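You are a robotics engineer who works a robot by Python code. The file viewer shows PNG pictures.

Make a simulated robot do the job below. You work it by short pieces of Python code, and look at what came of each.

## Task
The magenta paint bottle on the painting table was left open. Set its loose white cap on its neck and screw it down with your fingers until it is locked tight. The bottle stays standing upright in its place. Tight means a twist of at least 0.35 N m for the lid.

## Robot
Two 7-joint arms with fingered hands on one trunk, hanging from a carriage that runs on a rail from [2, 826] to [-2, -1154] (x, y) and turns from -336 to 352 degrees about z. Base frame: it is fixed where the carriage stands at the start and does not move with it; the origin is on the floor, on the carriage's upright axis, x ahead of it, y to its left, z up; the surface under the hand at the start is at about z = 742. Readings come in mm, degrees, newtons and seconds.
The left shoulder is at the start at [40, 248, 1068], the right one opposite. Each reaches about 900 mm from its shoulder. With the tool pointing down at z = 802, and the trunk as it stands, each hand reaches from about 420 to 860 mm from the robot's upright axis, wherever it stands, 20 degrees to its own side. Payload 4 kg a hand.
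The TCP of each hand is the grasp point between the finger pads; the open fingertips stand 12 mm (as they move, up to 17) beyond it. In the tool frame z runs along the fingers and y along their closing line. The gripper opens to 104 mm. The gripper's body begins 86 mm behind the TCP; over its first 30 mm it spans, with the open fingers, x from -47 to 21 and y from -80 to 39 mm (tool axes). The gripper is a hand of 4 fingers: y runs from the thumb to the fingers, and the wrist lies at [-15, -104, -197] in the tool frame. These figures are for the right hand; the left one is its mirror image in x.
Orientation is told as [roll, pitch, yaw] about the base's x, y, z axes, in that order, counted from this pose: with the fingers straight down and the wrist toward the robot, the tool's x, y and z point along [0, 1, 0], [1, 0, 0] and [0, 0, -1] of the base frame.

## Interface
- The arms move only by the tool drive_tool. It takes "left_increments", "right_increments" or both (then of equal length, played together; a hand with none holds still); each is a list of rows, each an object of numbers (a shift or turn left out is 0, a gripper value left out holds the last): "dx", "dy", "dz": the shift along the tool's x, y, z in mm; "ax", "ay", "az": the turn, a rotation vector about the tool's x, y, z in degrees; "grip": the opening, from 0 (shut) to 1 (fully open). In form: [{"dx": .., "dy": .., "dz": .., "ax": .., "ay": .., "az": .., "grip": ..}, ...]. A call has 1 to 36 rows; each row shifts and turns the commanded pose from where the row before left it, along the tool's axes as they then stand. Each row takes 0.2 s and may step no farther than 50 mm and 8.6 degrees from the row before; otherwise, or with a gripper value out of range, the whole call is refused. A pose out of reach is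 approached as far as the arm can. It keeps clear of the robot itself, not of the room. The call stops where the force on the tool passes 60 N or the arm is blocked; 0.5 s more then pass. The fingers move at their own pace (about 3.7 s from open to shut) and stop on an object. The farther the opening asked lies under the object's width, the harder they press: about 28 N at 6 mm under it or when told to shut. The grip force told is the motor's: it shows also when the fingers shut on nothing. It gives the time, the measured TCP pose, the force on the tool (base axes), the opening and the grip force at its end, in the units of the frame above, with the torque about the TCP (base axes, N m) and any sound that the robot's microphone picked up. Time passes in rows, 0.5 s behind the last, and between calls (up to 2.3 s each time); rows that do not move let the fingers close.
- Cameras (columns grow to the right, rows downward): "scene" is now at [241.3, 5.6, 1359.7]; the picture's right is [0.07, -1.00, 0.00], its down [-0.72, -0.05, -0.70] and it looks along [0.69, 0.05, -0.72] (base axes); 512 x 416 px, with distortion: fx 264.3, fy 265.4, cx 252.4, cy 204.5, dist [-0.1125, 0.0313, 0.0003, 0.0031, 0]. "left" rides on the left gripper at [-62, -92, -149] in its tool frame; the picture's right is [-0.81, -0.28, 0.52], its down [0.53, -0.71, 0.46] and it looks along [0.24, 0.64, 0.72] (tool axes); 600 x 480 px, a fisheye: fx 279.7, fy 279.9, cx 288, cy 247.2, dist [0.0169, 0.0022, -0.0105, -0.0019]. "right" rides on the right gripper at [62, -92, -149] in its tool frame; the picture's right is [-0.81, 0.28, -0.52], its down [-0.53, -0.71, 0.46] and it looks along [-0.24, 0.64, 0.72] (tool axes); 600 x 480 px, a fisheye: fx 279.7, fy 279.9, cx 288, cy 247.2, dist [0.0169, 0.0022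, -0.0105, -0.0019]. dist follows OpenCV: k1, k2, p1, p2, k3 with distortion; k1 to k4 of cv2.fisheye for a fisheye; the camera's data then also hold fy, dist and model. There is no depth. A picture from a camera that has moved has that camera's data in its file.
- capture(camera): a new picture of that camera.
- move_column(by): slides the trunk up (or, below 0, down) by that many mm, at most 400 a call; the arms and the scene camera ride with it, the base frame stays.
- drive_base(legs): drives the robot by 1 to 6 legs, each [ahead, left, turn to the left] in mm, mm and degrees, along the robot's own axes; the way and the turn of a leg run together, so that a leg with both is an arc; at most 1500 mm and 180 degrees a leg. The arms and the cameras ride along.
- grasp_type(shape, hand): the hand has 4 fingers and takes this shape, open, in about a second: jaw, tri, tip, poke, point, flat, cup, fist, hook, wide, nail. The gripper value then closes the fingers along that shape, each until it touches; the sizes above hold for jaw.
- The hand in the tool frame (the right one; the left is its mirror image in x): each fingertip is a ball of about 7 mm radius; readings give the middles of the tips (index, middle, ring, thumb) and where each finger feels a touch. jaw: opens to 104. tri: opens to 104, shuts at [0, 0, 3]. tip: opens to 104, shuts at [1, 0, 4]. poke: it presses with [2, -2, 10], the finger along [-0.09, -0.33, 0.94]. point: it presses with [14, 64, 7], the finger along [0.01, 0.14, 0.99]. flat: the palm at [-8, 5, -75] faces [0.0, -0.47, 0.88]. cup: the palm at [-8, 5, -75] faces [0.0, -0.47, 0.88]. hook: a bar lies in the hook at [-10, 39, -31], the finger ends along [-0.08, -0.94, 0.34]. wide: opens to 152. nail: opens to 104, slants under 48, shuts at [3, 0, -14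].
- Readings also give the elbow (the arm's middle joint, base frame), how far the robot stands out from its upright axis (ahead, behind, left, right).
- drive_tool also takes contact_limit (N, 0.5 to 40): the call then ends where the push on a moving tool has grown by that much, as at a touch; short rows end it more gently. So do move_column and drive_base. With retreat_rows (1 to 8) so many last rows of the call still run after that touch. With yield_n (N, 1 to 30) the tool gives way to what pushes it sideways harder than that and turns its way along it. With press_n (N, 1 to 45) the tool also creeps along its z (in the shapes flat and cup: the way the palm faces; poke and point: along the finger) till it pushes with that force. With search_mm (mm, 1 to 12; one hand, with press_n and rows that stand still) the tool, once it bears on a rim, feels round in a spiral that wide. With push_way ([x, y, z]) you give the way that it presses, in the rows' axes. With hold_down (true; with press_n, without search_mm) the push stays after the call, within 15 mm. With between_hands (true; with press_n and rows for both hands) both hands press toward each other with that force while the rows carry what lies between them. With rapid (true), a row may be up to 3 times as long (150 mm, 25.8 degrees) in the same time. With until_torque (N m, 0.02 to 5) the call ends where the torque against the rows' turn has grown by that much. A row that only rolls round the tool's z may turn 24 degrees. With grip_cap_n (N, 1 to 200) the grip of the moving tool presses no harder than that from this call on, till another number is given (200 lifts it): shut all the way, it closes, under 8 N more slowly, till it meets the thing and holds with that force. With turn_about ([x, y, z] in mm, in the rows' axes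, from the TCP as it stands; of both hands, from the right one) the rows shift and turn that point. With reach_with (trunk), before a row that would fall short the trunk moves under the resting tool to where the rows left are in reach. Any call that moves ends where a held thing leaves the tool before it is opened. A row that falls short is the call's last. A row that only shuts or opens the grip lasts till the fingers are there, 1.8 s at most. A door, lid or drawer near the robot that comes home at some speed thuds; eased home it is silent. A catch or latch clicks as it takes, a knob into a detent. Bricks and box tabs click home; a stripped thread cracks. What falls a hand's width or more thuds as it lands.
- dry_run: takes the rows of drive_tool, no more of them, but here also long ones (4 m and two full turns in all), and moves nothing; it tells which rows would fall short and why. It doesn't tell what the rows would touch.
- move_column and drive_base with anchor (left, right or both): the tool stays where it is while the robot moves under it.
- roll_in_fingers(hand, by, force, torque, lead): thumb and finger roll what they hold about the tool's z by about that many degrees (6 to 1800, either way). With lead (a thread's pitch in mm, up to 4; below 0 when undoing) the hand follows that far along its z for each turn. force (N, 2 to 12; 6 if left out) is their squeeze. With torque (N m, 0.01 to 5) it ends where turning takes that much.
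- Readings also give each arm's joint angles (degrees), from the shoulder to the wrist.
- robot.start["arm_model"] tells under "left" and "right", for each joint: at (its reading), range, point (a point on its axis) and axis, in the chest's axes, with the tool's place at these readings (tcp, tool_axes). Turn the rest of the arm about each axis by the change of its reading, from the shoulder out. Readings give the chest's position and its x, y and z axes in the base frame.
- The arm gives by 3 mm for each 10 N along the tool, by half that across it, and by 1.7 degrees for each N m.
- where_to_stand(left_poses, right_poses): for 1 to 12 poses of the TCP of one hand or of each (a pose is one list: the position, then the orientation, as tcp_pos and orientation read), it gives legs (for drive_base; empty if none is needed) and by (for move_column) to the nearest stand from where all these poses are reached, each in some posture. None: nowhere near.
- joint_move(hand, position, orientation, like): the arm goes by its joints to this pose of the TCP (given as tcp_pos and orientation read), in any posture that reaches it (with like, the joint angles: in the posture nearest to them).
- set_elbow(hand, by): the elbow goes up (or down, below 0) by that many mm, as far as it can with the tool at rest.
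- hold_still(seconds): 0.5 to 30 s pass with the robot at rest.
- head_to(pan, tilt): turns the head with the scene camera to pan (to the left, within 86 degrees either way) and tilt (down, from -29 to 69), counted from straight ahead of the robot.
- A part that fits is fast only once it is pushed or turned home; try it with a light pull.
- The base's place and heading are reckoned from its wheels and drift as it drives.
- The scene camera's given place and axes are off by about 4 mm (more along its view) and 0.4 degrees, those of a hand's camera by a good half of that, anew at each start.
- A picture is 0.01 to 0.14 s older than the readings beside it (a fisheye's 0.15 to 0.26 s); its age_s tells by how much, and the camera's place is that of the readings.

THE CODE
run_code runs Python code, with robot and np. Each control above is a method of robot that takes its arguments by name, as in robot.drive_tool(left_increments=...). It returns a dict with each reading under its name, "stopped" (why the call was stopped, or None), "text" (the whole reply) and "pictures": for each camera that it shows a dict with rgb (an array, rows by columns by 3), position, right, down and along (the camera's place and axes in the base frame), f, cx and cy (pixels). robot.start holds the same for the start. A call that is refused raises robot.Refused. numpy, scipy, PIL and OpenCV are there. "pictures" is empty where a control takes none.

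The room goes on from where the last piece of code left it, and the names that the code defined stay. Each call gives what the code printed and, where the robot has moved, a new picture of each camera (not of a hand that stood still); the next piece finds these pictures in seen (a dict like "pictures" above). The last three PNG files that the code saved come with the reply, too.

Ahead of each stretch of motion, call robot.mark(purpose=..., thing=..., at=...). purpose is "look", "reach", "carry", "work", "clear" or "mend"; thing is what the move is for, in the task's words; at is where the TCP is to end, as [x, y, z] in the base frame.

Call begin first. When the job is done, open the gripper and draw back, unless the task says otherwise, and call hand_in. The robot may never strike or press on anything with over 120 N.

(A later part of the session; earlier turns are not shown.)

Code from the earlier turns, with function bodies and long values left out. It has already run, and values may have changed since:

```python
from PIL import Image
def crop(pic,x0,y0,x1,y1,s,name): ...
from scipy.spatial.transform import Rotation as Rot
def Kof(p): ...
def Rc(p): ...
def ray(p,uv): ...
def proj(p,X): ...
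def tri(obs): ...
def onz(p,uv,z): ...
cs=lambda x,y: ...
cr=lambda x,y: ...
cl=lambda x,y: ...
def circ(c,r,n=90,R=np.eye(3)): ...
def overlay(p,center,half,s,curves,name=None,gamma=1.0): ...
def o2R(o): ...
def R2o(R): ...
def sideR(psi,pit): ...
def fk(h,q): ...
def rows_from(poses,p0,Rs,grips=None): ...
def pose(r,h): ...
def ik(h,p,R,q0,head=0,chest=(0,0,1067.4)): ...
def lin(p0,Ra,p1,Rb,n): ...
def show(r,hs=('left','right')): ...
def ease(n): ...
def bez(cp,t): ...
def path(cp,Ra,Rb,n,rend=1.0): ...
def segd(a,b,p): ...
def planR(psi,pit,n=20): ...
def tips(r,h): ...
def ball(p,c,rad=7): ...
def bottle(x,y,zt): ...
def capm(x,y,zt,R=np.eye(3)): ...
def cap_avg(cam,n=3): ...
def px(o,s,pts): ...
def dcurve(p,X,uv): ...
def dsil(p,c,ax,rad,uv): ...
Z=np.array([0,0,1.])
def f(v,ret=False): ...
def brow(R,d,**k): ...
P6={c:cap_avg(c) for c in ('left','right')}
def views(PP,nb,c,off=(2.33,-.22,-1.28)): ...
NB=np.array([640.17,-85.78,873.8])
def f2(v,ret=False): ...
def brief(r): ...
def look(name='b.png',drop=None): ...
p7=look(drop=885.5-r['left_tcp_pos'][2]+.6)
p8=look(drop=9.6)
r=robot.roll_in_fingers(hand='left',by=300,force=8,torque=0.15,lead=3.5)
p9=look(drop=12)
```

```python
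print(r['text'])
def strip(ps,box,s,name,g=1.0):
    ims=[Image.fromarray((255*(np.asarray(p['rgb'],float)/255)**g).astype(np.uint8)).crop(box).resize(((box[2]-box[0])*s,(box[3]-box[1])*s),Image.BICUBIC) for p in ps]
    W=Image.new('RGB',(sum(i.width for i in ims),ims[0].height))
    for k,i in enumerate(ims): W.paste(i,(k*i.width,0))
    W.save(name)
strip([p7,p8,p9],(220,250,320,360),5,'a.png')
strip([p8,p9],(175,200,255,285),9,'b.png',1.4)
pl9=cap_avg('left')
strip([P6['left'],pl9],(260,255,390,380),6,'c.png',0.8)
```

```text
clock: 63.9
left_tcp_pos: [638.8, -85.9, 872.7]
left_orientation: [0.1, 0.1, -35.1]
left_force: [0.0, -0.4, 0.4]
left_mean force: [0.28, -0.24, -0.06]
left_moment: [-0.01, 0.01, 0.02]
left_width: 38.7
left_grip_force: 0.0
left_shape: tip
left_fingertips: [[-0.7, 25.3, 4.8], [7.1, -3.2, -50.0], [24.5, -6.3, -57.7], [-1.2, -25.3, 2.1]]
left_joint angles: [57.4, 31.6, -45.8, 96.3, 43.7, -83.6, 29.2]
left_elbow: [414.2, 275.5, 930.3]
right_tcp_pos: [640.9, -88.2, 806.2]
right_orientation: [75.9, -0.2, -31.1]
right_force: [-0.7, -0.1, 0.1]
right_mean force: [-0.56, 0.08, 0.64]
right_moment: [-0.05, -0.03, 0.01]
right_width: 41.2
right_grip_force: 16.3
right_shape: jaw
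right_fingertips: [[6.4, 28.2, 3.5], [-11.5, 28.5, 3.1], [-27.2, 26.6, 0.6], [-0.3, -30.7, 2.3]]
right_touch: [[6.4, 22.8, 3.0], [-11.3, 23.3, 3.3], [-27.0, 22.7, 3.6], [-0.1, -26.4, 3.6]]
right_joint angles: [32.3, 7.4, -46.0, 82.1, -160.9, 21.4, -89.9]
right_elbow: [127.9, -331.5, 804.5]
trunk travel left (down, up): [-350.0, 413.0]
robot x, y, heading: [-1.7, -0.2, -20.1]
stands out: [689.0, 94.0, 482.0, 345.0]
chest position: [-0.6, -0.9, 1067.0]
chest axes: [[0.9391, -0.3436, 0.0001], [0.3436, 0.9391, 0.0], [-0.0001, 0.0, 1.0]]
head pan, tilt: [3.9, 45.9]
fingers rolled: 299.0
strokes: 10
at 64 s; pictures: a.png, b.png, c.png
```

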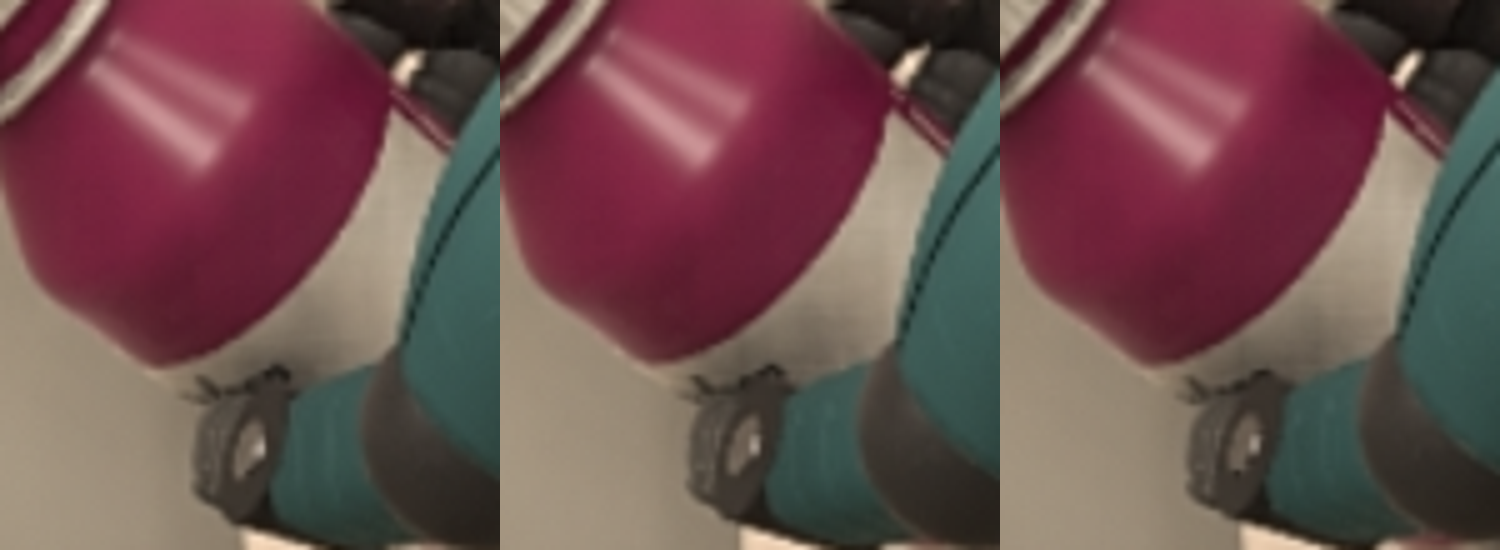

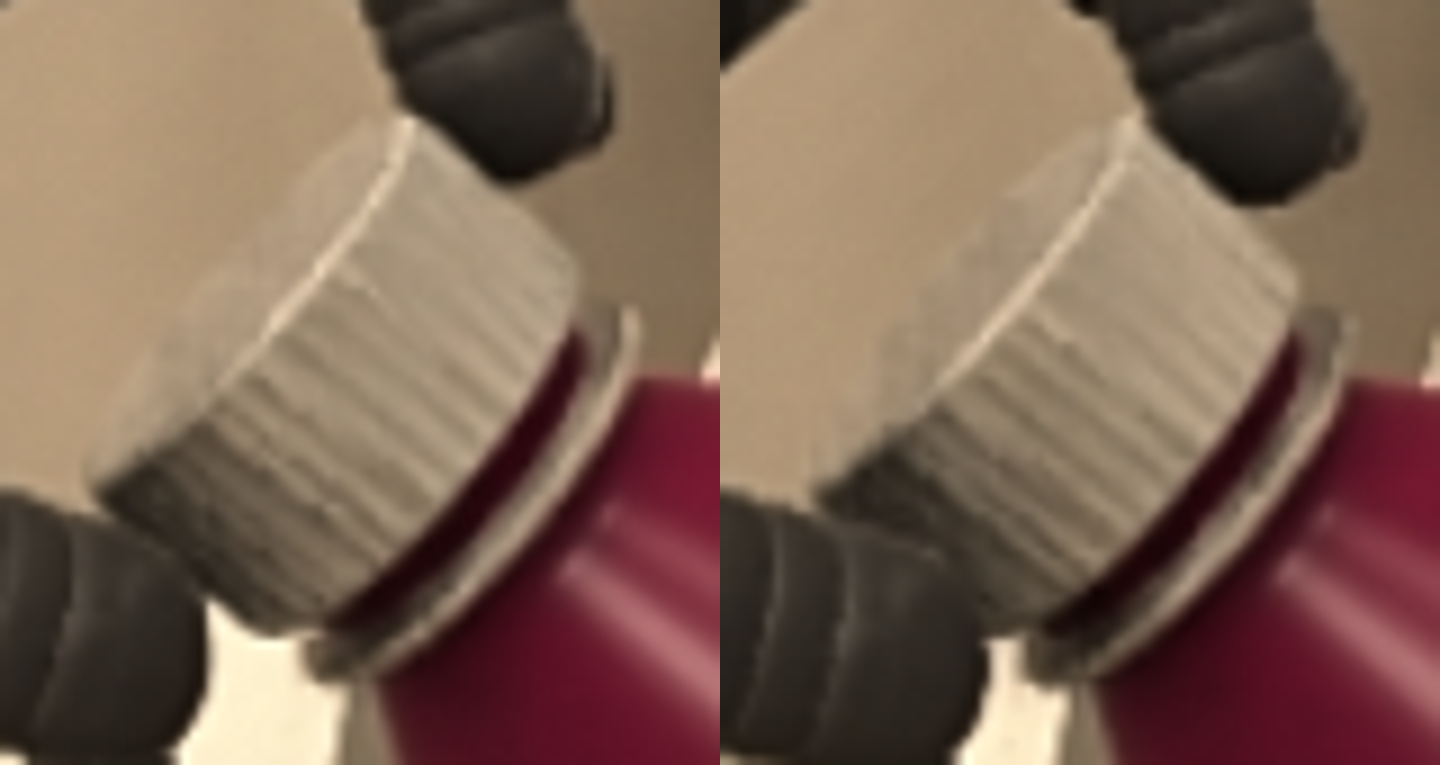

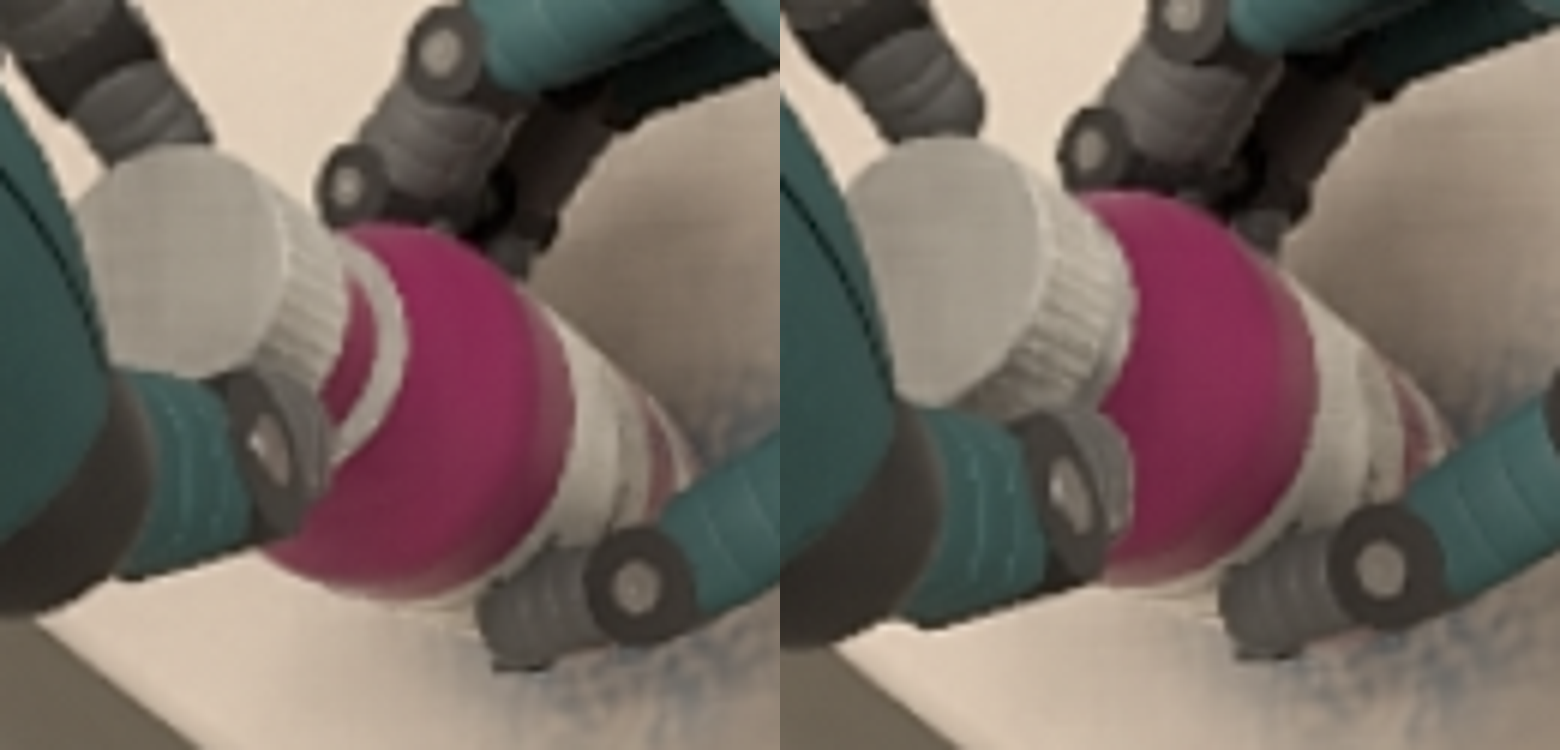

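```python
robot.mark(purpose='work',thing='white cap',at=[639,-86.3,872.7])
r=robot.drive_tool(left_increments=[dict(grip=0),{}],right_increments=[dict(grip=0),{}],grip_cap_n=30)
brief(r)
p10=look(drop=12)
```

```text
stopped: None
clock: 65.4
left_tcp_pos: [638.8, -86.2, 872.5]
left_orientation: [0.0, 0.0, -35.1]
left_force: [1.1, -1.0, -0.1]
left_mean force: [0.56, -0.57, -0.14]
left_moment: [0.0, 0.01, 0.07]
left_width: 26.5
left_grip_force: 16.6
left_fingertips: [[-1.0, 21.2, 4.0], [9.3, -4.2, -54.3], [24.3, -6.9, -62.3], [0.1, -17.9, 2.7]]
left_touch: [[0.7, 17.1, 4.1], -, -, [1.3, -12.3, 2.1]]
right_tcp_pos: [640.9, -87.9, 806.3]
right_orientation: [75.9, -0.3, -31.1]
right_force: [-0.6, 0.1, 0.6]
right_mean force: [-0.42, 0.62, 0.9]
right_moment: [-0.08, -0.04, -0.05]
right_width: 37.0
right_grip_force: 28.0
left joints allow a turn about the tool's z of: [120.0, -140.0]
crop origin 161 189 scale 9
at 65 s; pictures: scene, right, left, b.png
```

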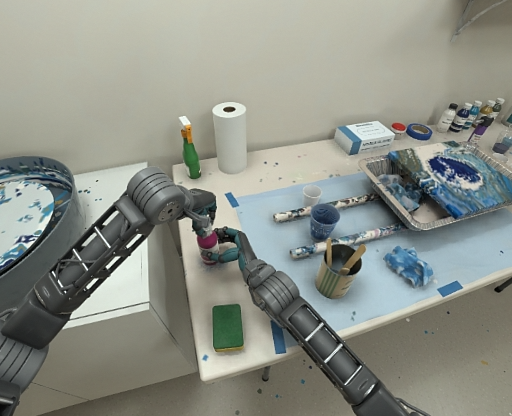

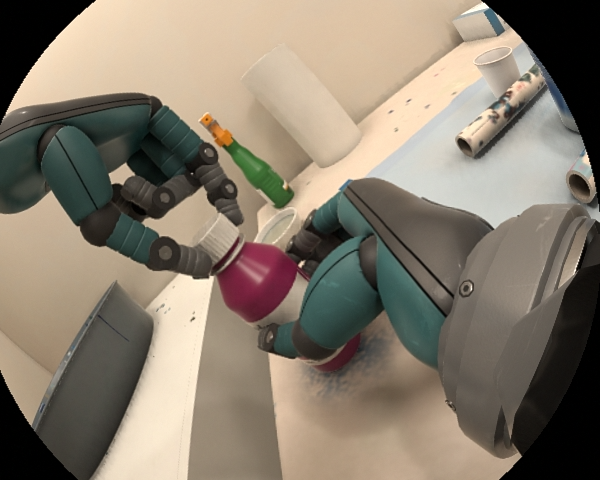

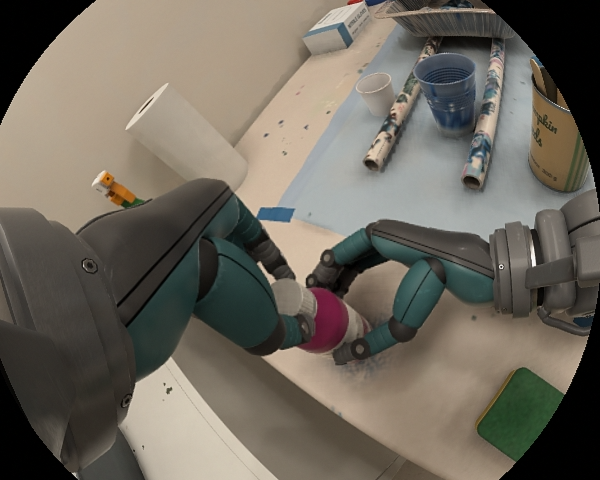

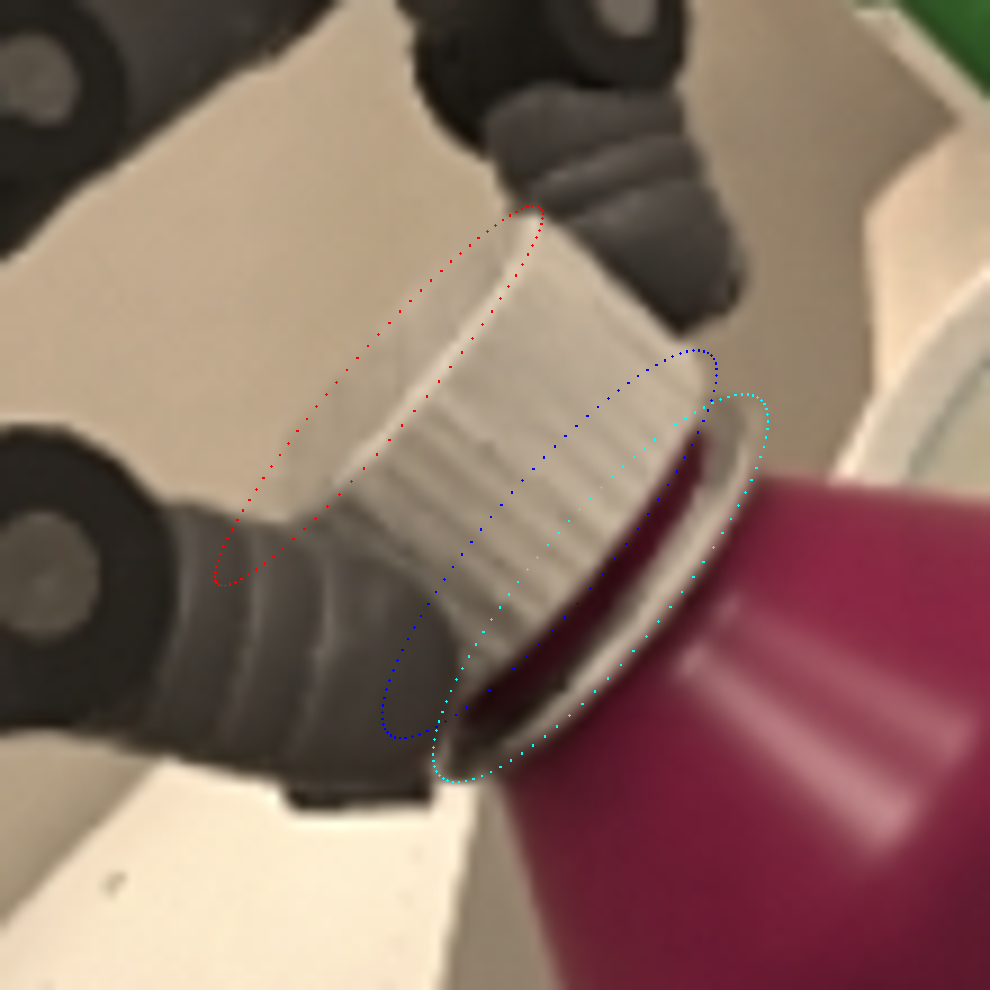

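```python
robot.mark(purpose='work',thing='white cap',at=[639,-86.3,872.5])
r=robot.drive_tool(left_increments=[dict(az=4)]*11,until_torque=0.45,turn_about=[0.5,1.5,0])
brief(r)
p11=look(drop=12)
```

```text
stopped: stopped in row 11 (left hand): the held thing left the tool; the commanded pose is now the measured one
clock: 68.7
left_tcp_pos: [639.2, -86.7, 874.9]
left_orientation: [-0.2, 0.0, -79.6]
left_force: [-3.6, -0.7, 0.3]
left_moment: [0.02, 0.01, 0.01]
left_width: 6.8
left_grip_force: 27.9
left_fingertips: [[-0.5, 8.2, 2.1], [8.6, -3.0, -50.7], [24.9, -6.6, -59.5], [-7.8, 3.2, -1.5]]
right_tcp_pos: [642.1, -86.6, 806.8]
right_orientation: [75.4, 0.6, -31.2]
right_force: [1.7, 0.6, 1.5]
right_moment: [-0.05, 0.28, 0.02]
right_width: 35.0
right_grip_force: 28.2
left joints allow a turn about the tool's z of: [70.0, -180.0]
stopped in row 11 (left hand): the held thing left the tool; the commanded pose is now the measured one
crop origin 161 191 scale 9
at 69 s; pictures: scene, left, b.png
```

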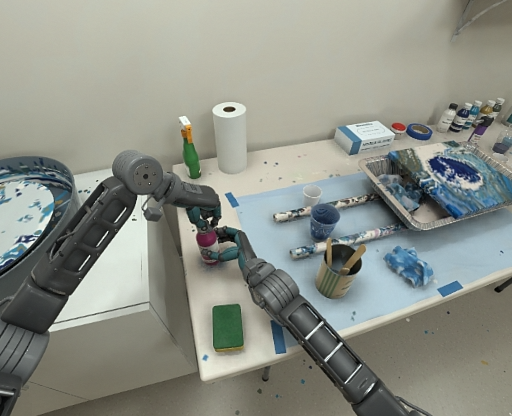

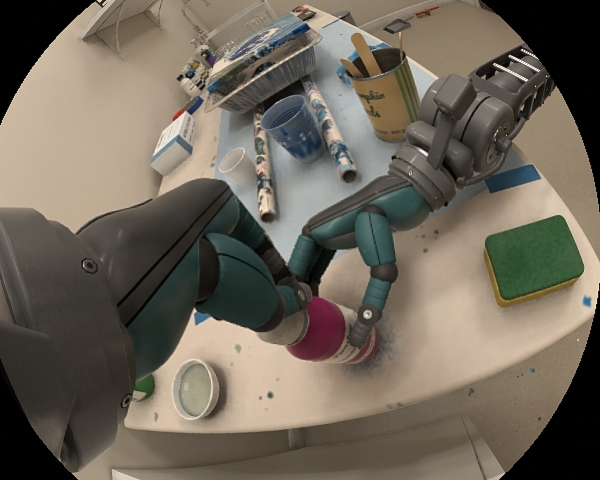

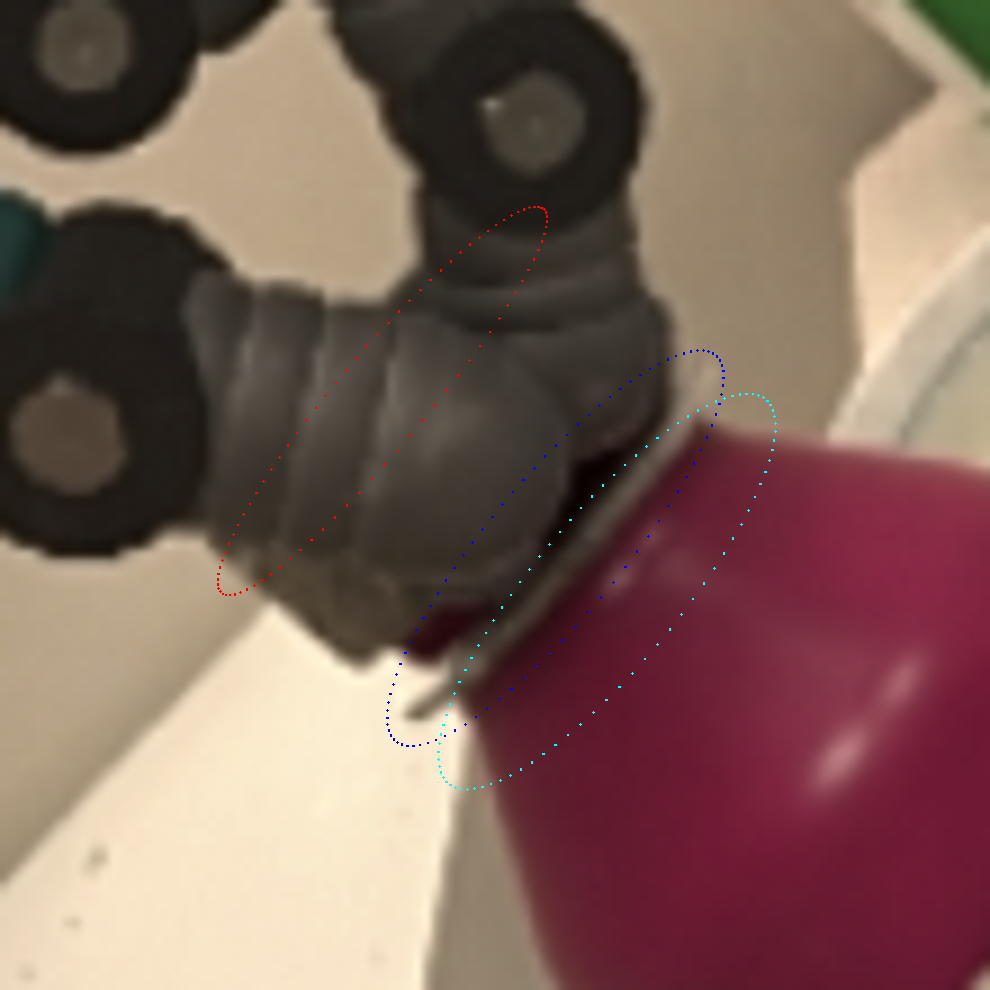

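```python
print(r['text'])
P11={c:cap_avg(c) for c in ('left','right','scene')}
cv=bottle(641.2,-85.5,873.2)
overlay(P11['right'],(641,-85,830),105,4,cv,'a.png',0.8)
overlay(P11['left'],(641,-85,830),85,6,cv,'b.png',0.8)
overlay(P11['scene'],(641,-85,830),45,10,[],'c.png',0.8)
```

```text
clock: 68.7
left_tcp_pos: [639.2, -86.7, 874.9]
left_orientation: [-0.2, 0.0, -79.6]
left_force: [-3.6, -0.7, 0.3]
left_moment: [0.02, 0.01, 0.01]
left_width: 6.8
left_grip_force: 27.9
left_shape: tip
left_fingertips: [[-0.5, 8.2, 2.1], [8.6, -3.0, -50.7], [24.9, -6.6, -59.5], [-7.8, 3.2, -1.5]]
left_joint angles: [60.0, 30.4, -42.2, 82.3, 73.0, -80.4, -23.6]
left_elbow: [419.5, 267.0, 944.2]
right_tcp_pos: [642.1, -86.6, 806.8]
right_orientation: [75.4, 0.6, -31.2]
right_force: [1.7, 0.6, 1.5]
right_moment: [-0.05, 0.28, 0.02]
right_width: 35.0
right_grip_force: 28.2
right_shape: jaw
right_fingertips: [[6.3, 28.0, 4.7], [-11.5, 28.5, 3.1], [-27.0, 25.4, -0.3], [0.7, -30.1, 2.7]]
right_touch: [[7.3, 22.9, 3.8], [-11.3, 24.0, 3.5], [-26.5, 22.3, 2.0], [0.8, -25.2, 3.3]]
right_joint angles: [32.7, 7.3, -46.0, 82.2, -160.7, 22.9, -89.6]
right_elbow: [128.6, -329.2, 805.1]
left joints allow a turn about the tool's z of: [70.0, -180.0]
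trunk travel left (down, up): [-349.0, 414.0]
robot x, y, heading: [-1.7, -0.2, -20.1]
stands out: [690.0, 94.0, 478.0, 344.0]
chest position: [-0.6, -0.8, 1067.0]
chest axes: [[0.9391, -0.3436, 0.0], [0.3436, 0.9391, 0.0], [0.0, 0.0, 1.0]]
head pan, tilt: [3.9, 45.9]
stopped in row 11 (left hand): the held thing left the tool; the commanded pose is now the measured one
crop origin 154 177 scale 4
crop origin 231 236 scale 6
crop origin 164 192 scale 10
at 69 s; pictures: a.png, b.png, c.png
```

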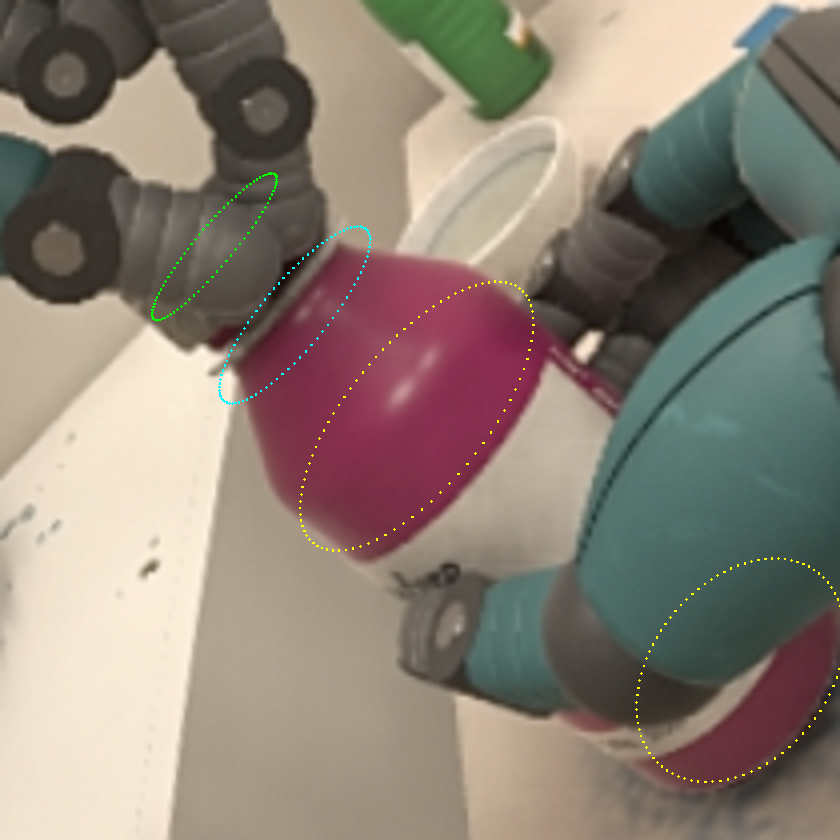

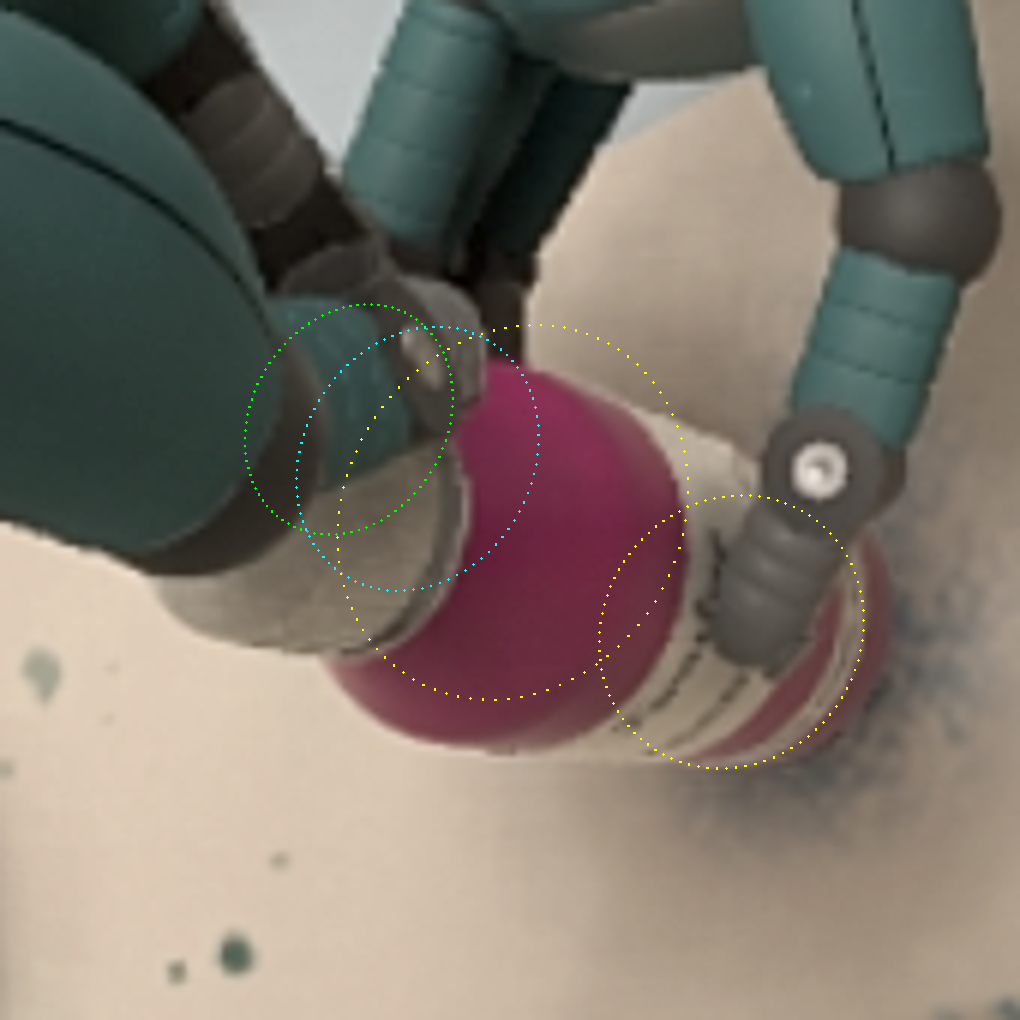

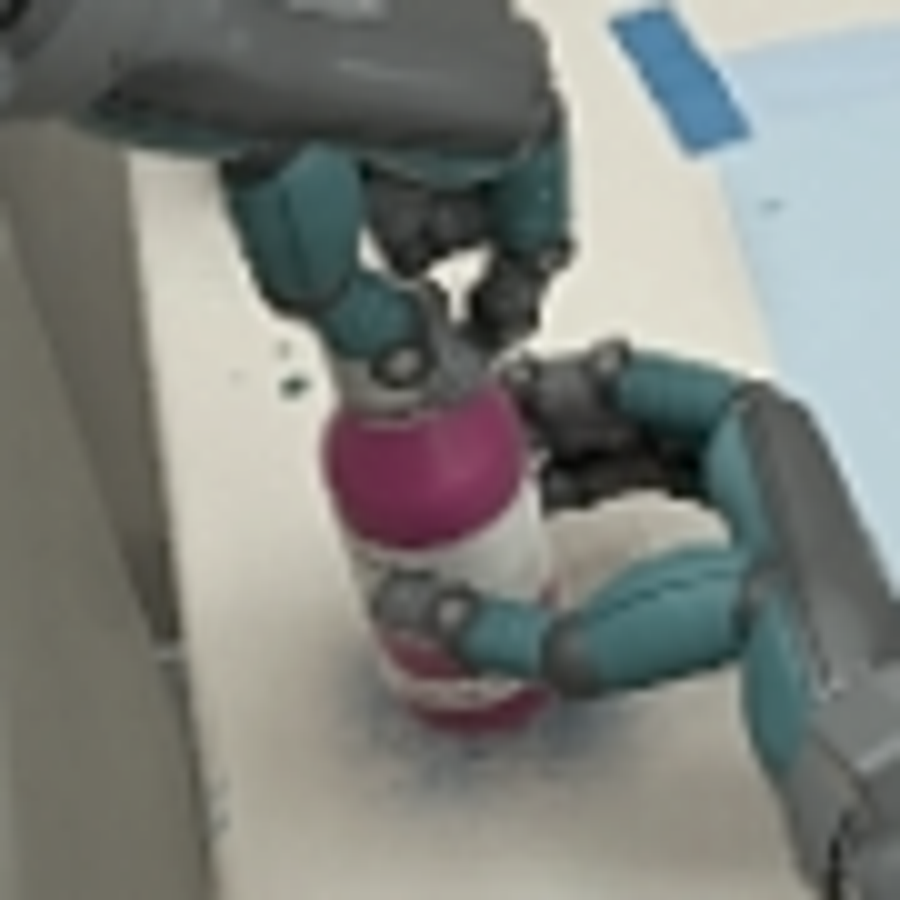

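```python
pl,Rl=pose(r,'left')
away=np.array([-0.7,-0.7,0])
PL=[(pl+3*away+[0,0,1],Rl),(pl+5.5*away+[0,0,6],Rl),(pl+6.5*away+[0,0,14],Rl),(pl+6*away+[0,0,23],o2R([0,0,-74])),(pl+4*away+[0,0,30],o2R([0,0,-60])),(pl+1*away+[0,0,34],o2R([0,0,-44])),(pl-2*away+[0,0,35],o2R([0,0,-31])),(pl-4*away+[0,0,35],o2R([0,0,-25]))]
robot.mark(purpose='mend',thing='white cap',at=PL[-1][0].tolist())
r=robot.drive_tool(left_increments=rows_from(PL,pl,Rl,[None,None,None,None,0.55,None,None,None]))
print(r['stopped'])
r=robot.grasp_type(shape='tri',hand='left')
print(r['text'])
P12={c:cap_avg(c) for c in ('left','right','scene')}
cv=bottle(641.2,-85.5,873.2)
overlay(P12['right'],(641,-85,830),105,5,cv,'a.png',0.9)
overlay(P12['left'],(641,-85,830),60,8,cv,'b.png',0.8)
overlay(P12['scene'],(641,-85,830),45,10,[],'c.png',0.8)
```

```text
Traceback (most recent call last):
  File "code28", line 6, in <module>
    r=robot.drive_tool(left_increments=rows_from(PL,pl,Rl,[None,None,None,None,0.55,None,None,None]))
Refused: row 5 steps farther than a row can; nothing moved
at 69 s; pictures: scene
```

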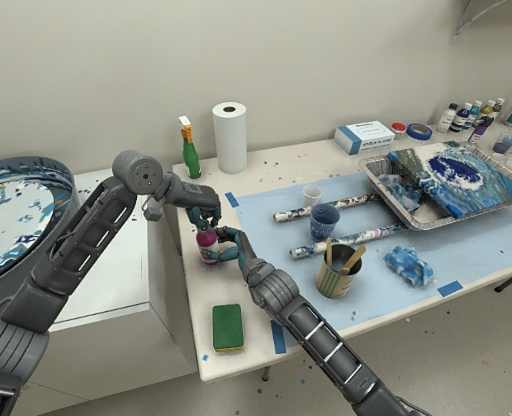

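```python
PL=[(pl+3*away+[0,0,1],Rl),(pl+5.5*away+[0,0,6],Rl),(pl+6.5*away+[0,0,14],Rl)]+[(pl+a*away+[0,0,z],o2R([0,0,y])) for a,z,y in ((6,23,-74),(4.5,30,-66),(3,34,-58),(1,35,-50),(-1,35,-42),(-3,35,-35),(-4,35,-30))]
robot.mark(purpose='mend',thing='white cap',at=PL[-1][0].tolist())
r=robot.drive_tool(left_increments=rows_from(PL,pl,Rl,[None]*4+[0.55]*6))
print(r['stopped'])
r=robot.grasp_type(shape='tri',hand='left')
print(r['text'])
P12={c:cap_avg(c) for c in ('left','right','scene')}
cv=bottle(641.2,-85.5,873.2)
overlay(P12['right'],(641,-85,830),105,5,cv,'a.png',0.9)
overlay(P12['left'],(641,-85,830),60,8,cv,'b.png',0.8)
overlay(P12['scene'],(641,-85,830),45,10,[],'c.png',0.8)
```

```text
stopped in row 3 (left hand): the held thing left the tool; the commanded pose is now the measured one
clock: 70.6
left_tcp_pos: [634.6, -92.2, 887.3]
left_orientation: [-0.2, -0.1, -79.3]
left_force: [-0.3, -0.2, 0.1]
left_moment: [-0.03, 0.02, 0.02]
left_width: 94.4
left_grip_force: 0.0
left_shape: tri
left_fingertips: [[-6.4, 55.1, 3.7], [8.7, 50.0, 5.0], [25.3, -6.6, -56.7], [-0.9, -55.0, 3.3]]
left_joint angles: [61.0, 30.1, -42.0, 83.1, 72.9, -81.6, -22.0]
left_elbow: [421.5, 266.1, 943.8]
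right_tcp_pos: [642.0, -86.9, 807.0]
right_orientation: [75.5, 0.4, -31.3]
right_force: [0.2, -0.2, 0.5]
right_moment: [0.0, 0.01, 0.01]
right_width: 34.8
right_grip_force: 27.6
right_shape: jaw
right_fingertips: [[5.5, 27.6, 3.7], [-11.5, 28.5, 3.1], [-27.4, 26.6, 0.7], [-2.8, -29.4, 2.5]]
right_touch: [[6.5, 23.1, 4.0], [-11.1, 23.8, 3.3], [-26.4, 22.6, 3.2], [-2.0, -25.9, 3.0]]
right_joint angles: [32.6, 7.3, -45.9, 82.2, -160.8, 22.4, -89.7]
right_elbow: [130.4, -332.0, 802.4]
trunk travel left (down, up): [-349.0, 414.0]
robot x, y, heading: [-1.7, -0.2, -20.1]
stands out: [690.0, 94.0, 476.0, 344.0]
chest position: [-0.8, -0.9, 1067.0]
chest axes: [[0.9391, -0.3436, -0.0001], [0.3436, 0.9391, -0.0001], [0.0001, 0.0, 1.0]]
head pan, tilt: [3.9, 45.9]
crop origin 155 180 scale 5
crop origin 258 272 scale 8
crop origin 164 192 scale 10
at 71 s; pictures: scene, left, a.png, b.png, c.png
```

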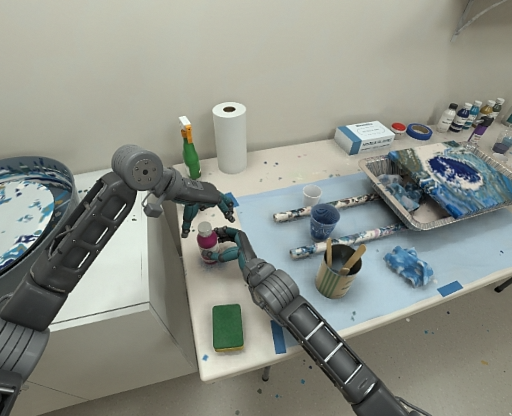

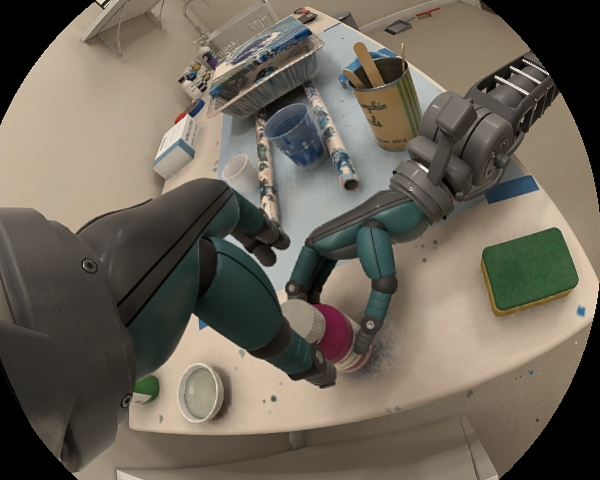

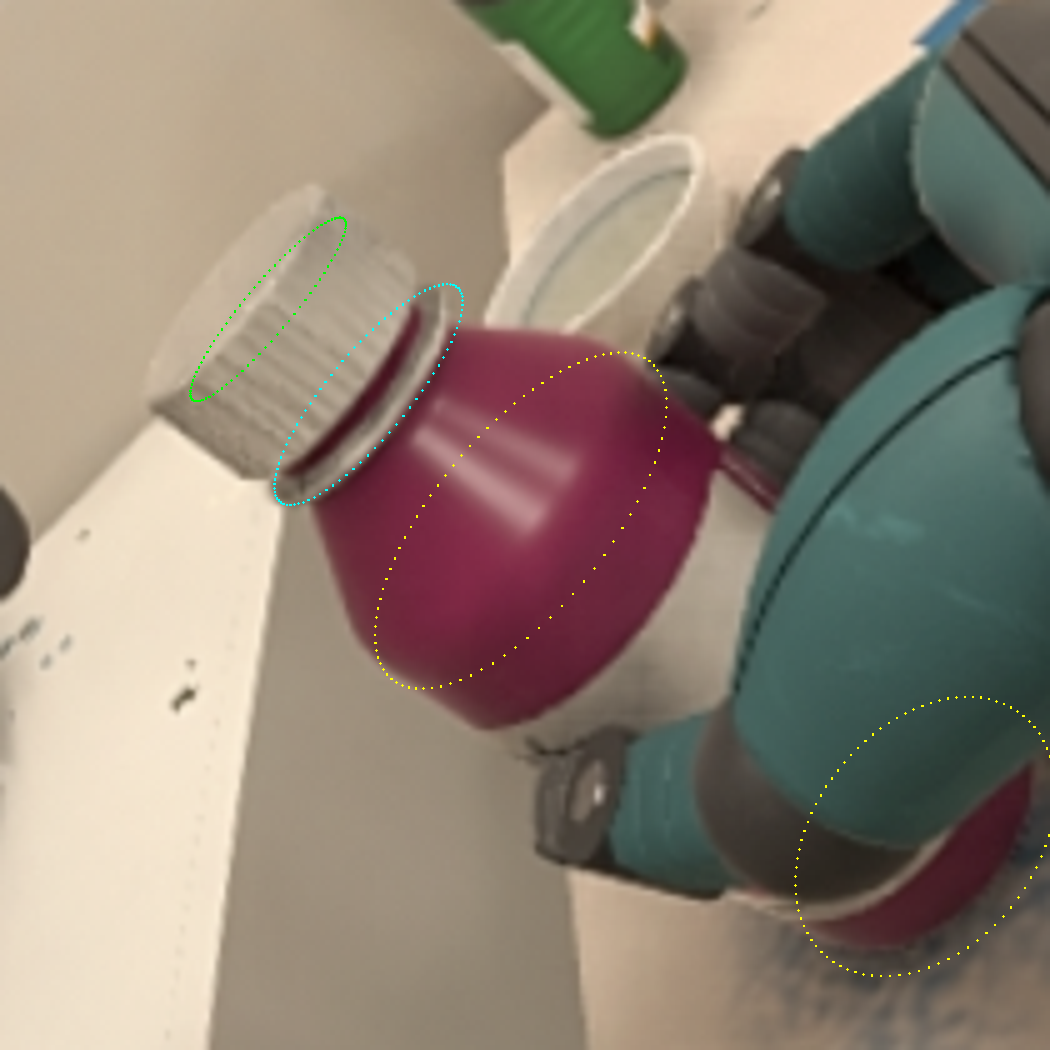

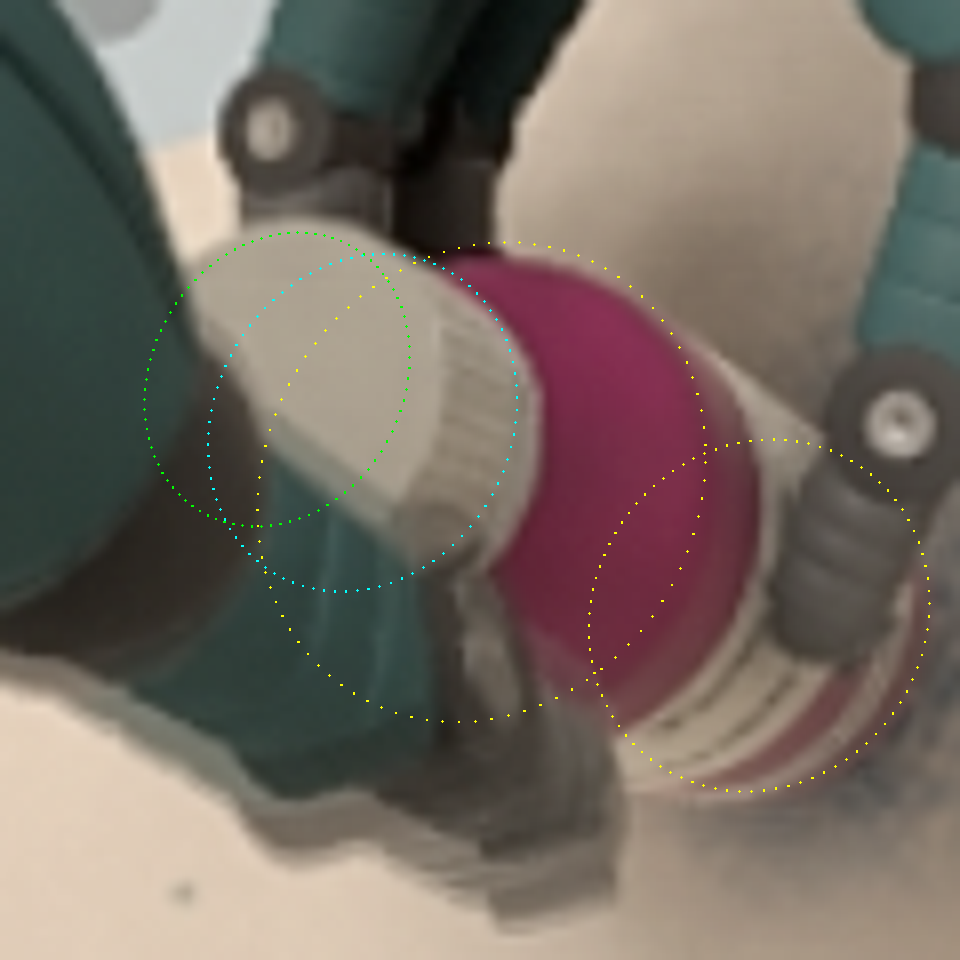

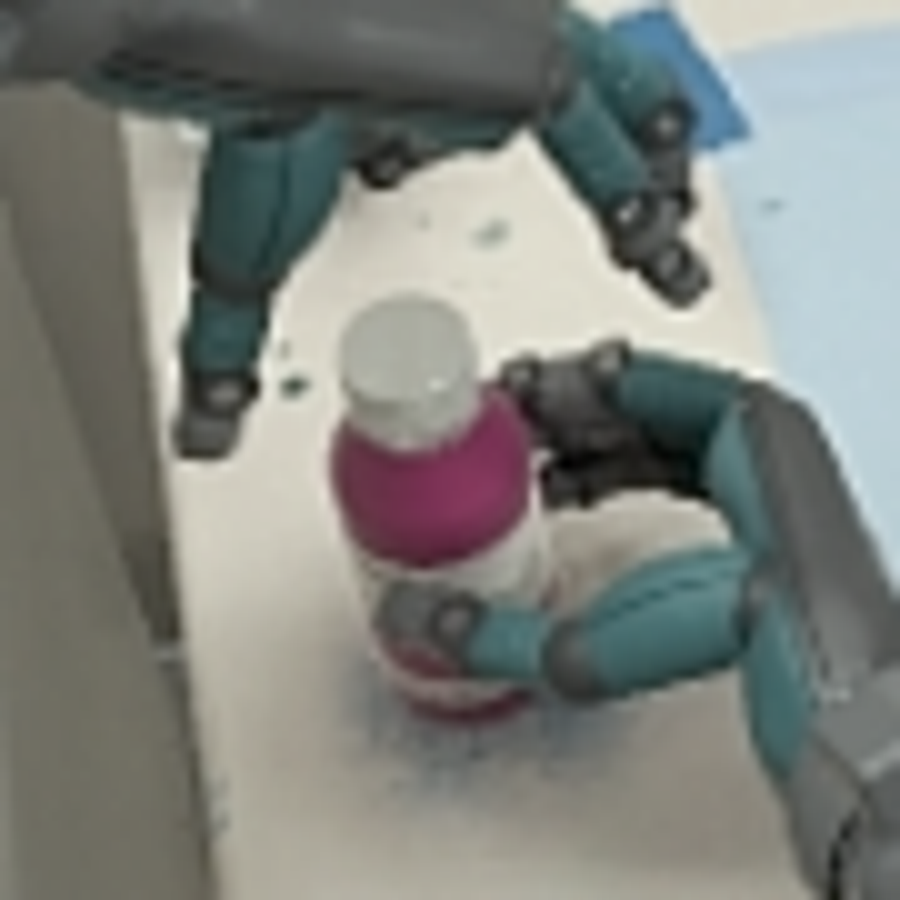

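```python
P13={c:cap_avg(c) for c in ('left','right','scene')}
rr_=robot.capture(camera='left');print(rr_['text'])
def model(nb,drop=12,tilt=(0,0)):
    nb=np.array(nb,float);Rk=Rot.from_rotvec([*tilt,0],degrees=True).as_matrix();a=Rk[:,2]
    return [(circ(nb+(14.7-drop)*a,15.6,90,Rk),'red'),(circ(nb-drop*a,16.05,90,Rk),'blue'),(circ(nb-16.5*a,16.1,90,Rk),'cyan'),(circ(nb-56*a,25.2,90,Rk),'yellow'),(circ(nb-128*a,24.5,90,Rk),'yellow')]
cv=model(NB)
overlay(P13['right'],(641,-85,830),105,5,cv,'a.png',0.9)
overlay(P13['left'],(641,-85,830),60,8,cv,'b.png',0.8)
overlay(p9,(641,-85,830),105,5,cv,'c.png',0.9)
```

```text
taken
crop origin 155 180 scale 5
crop origin 258 272 scale 8
crop origin 152 176 scale 5
at 71 s; pictures: a.png, b.png, c.png
```

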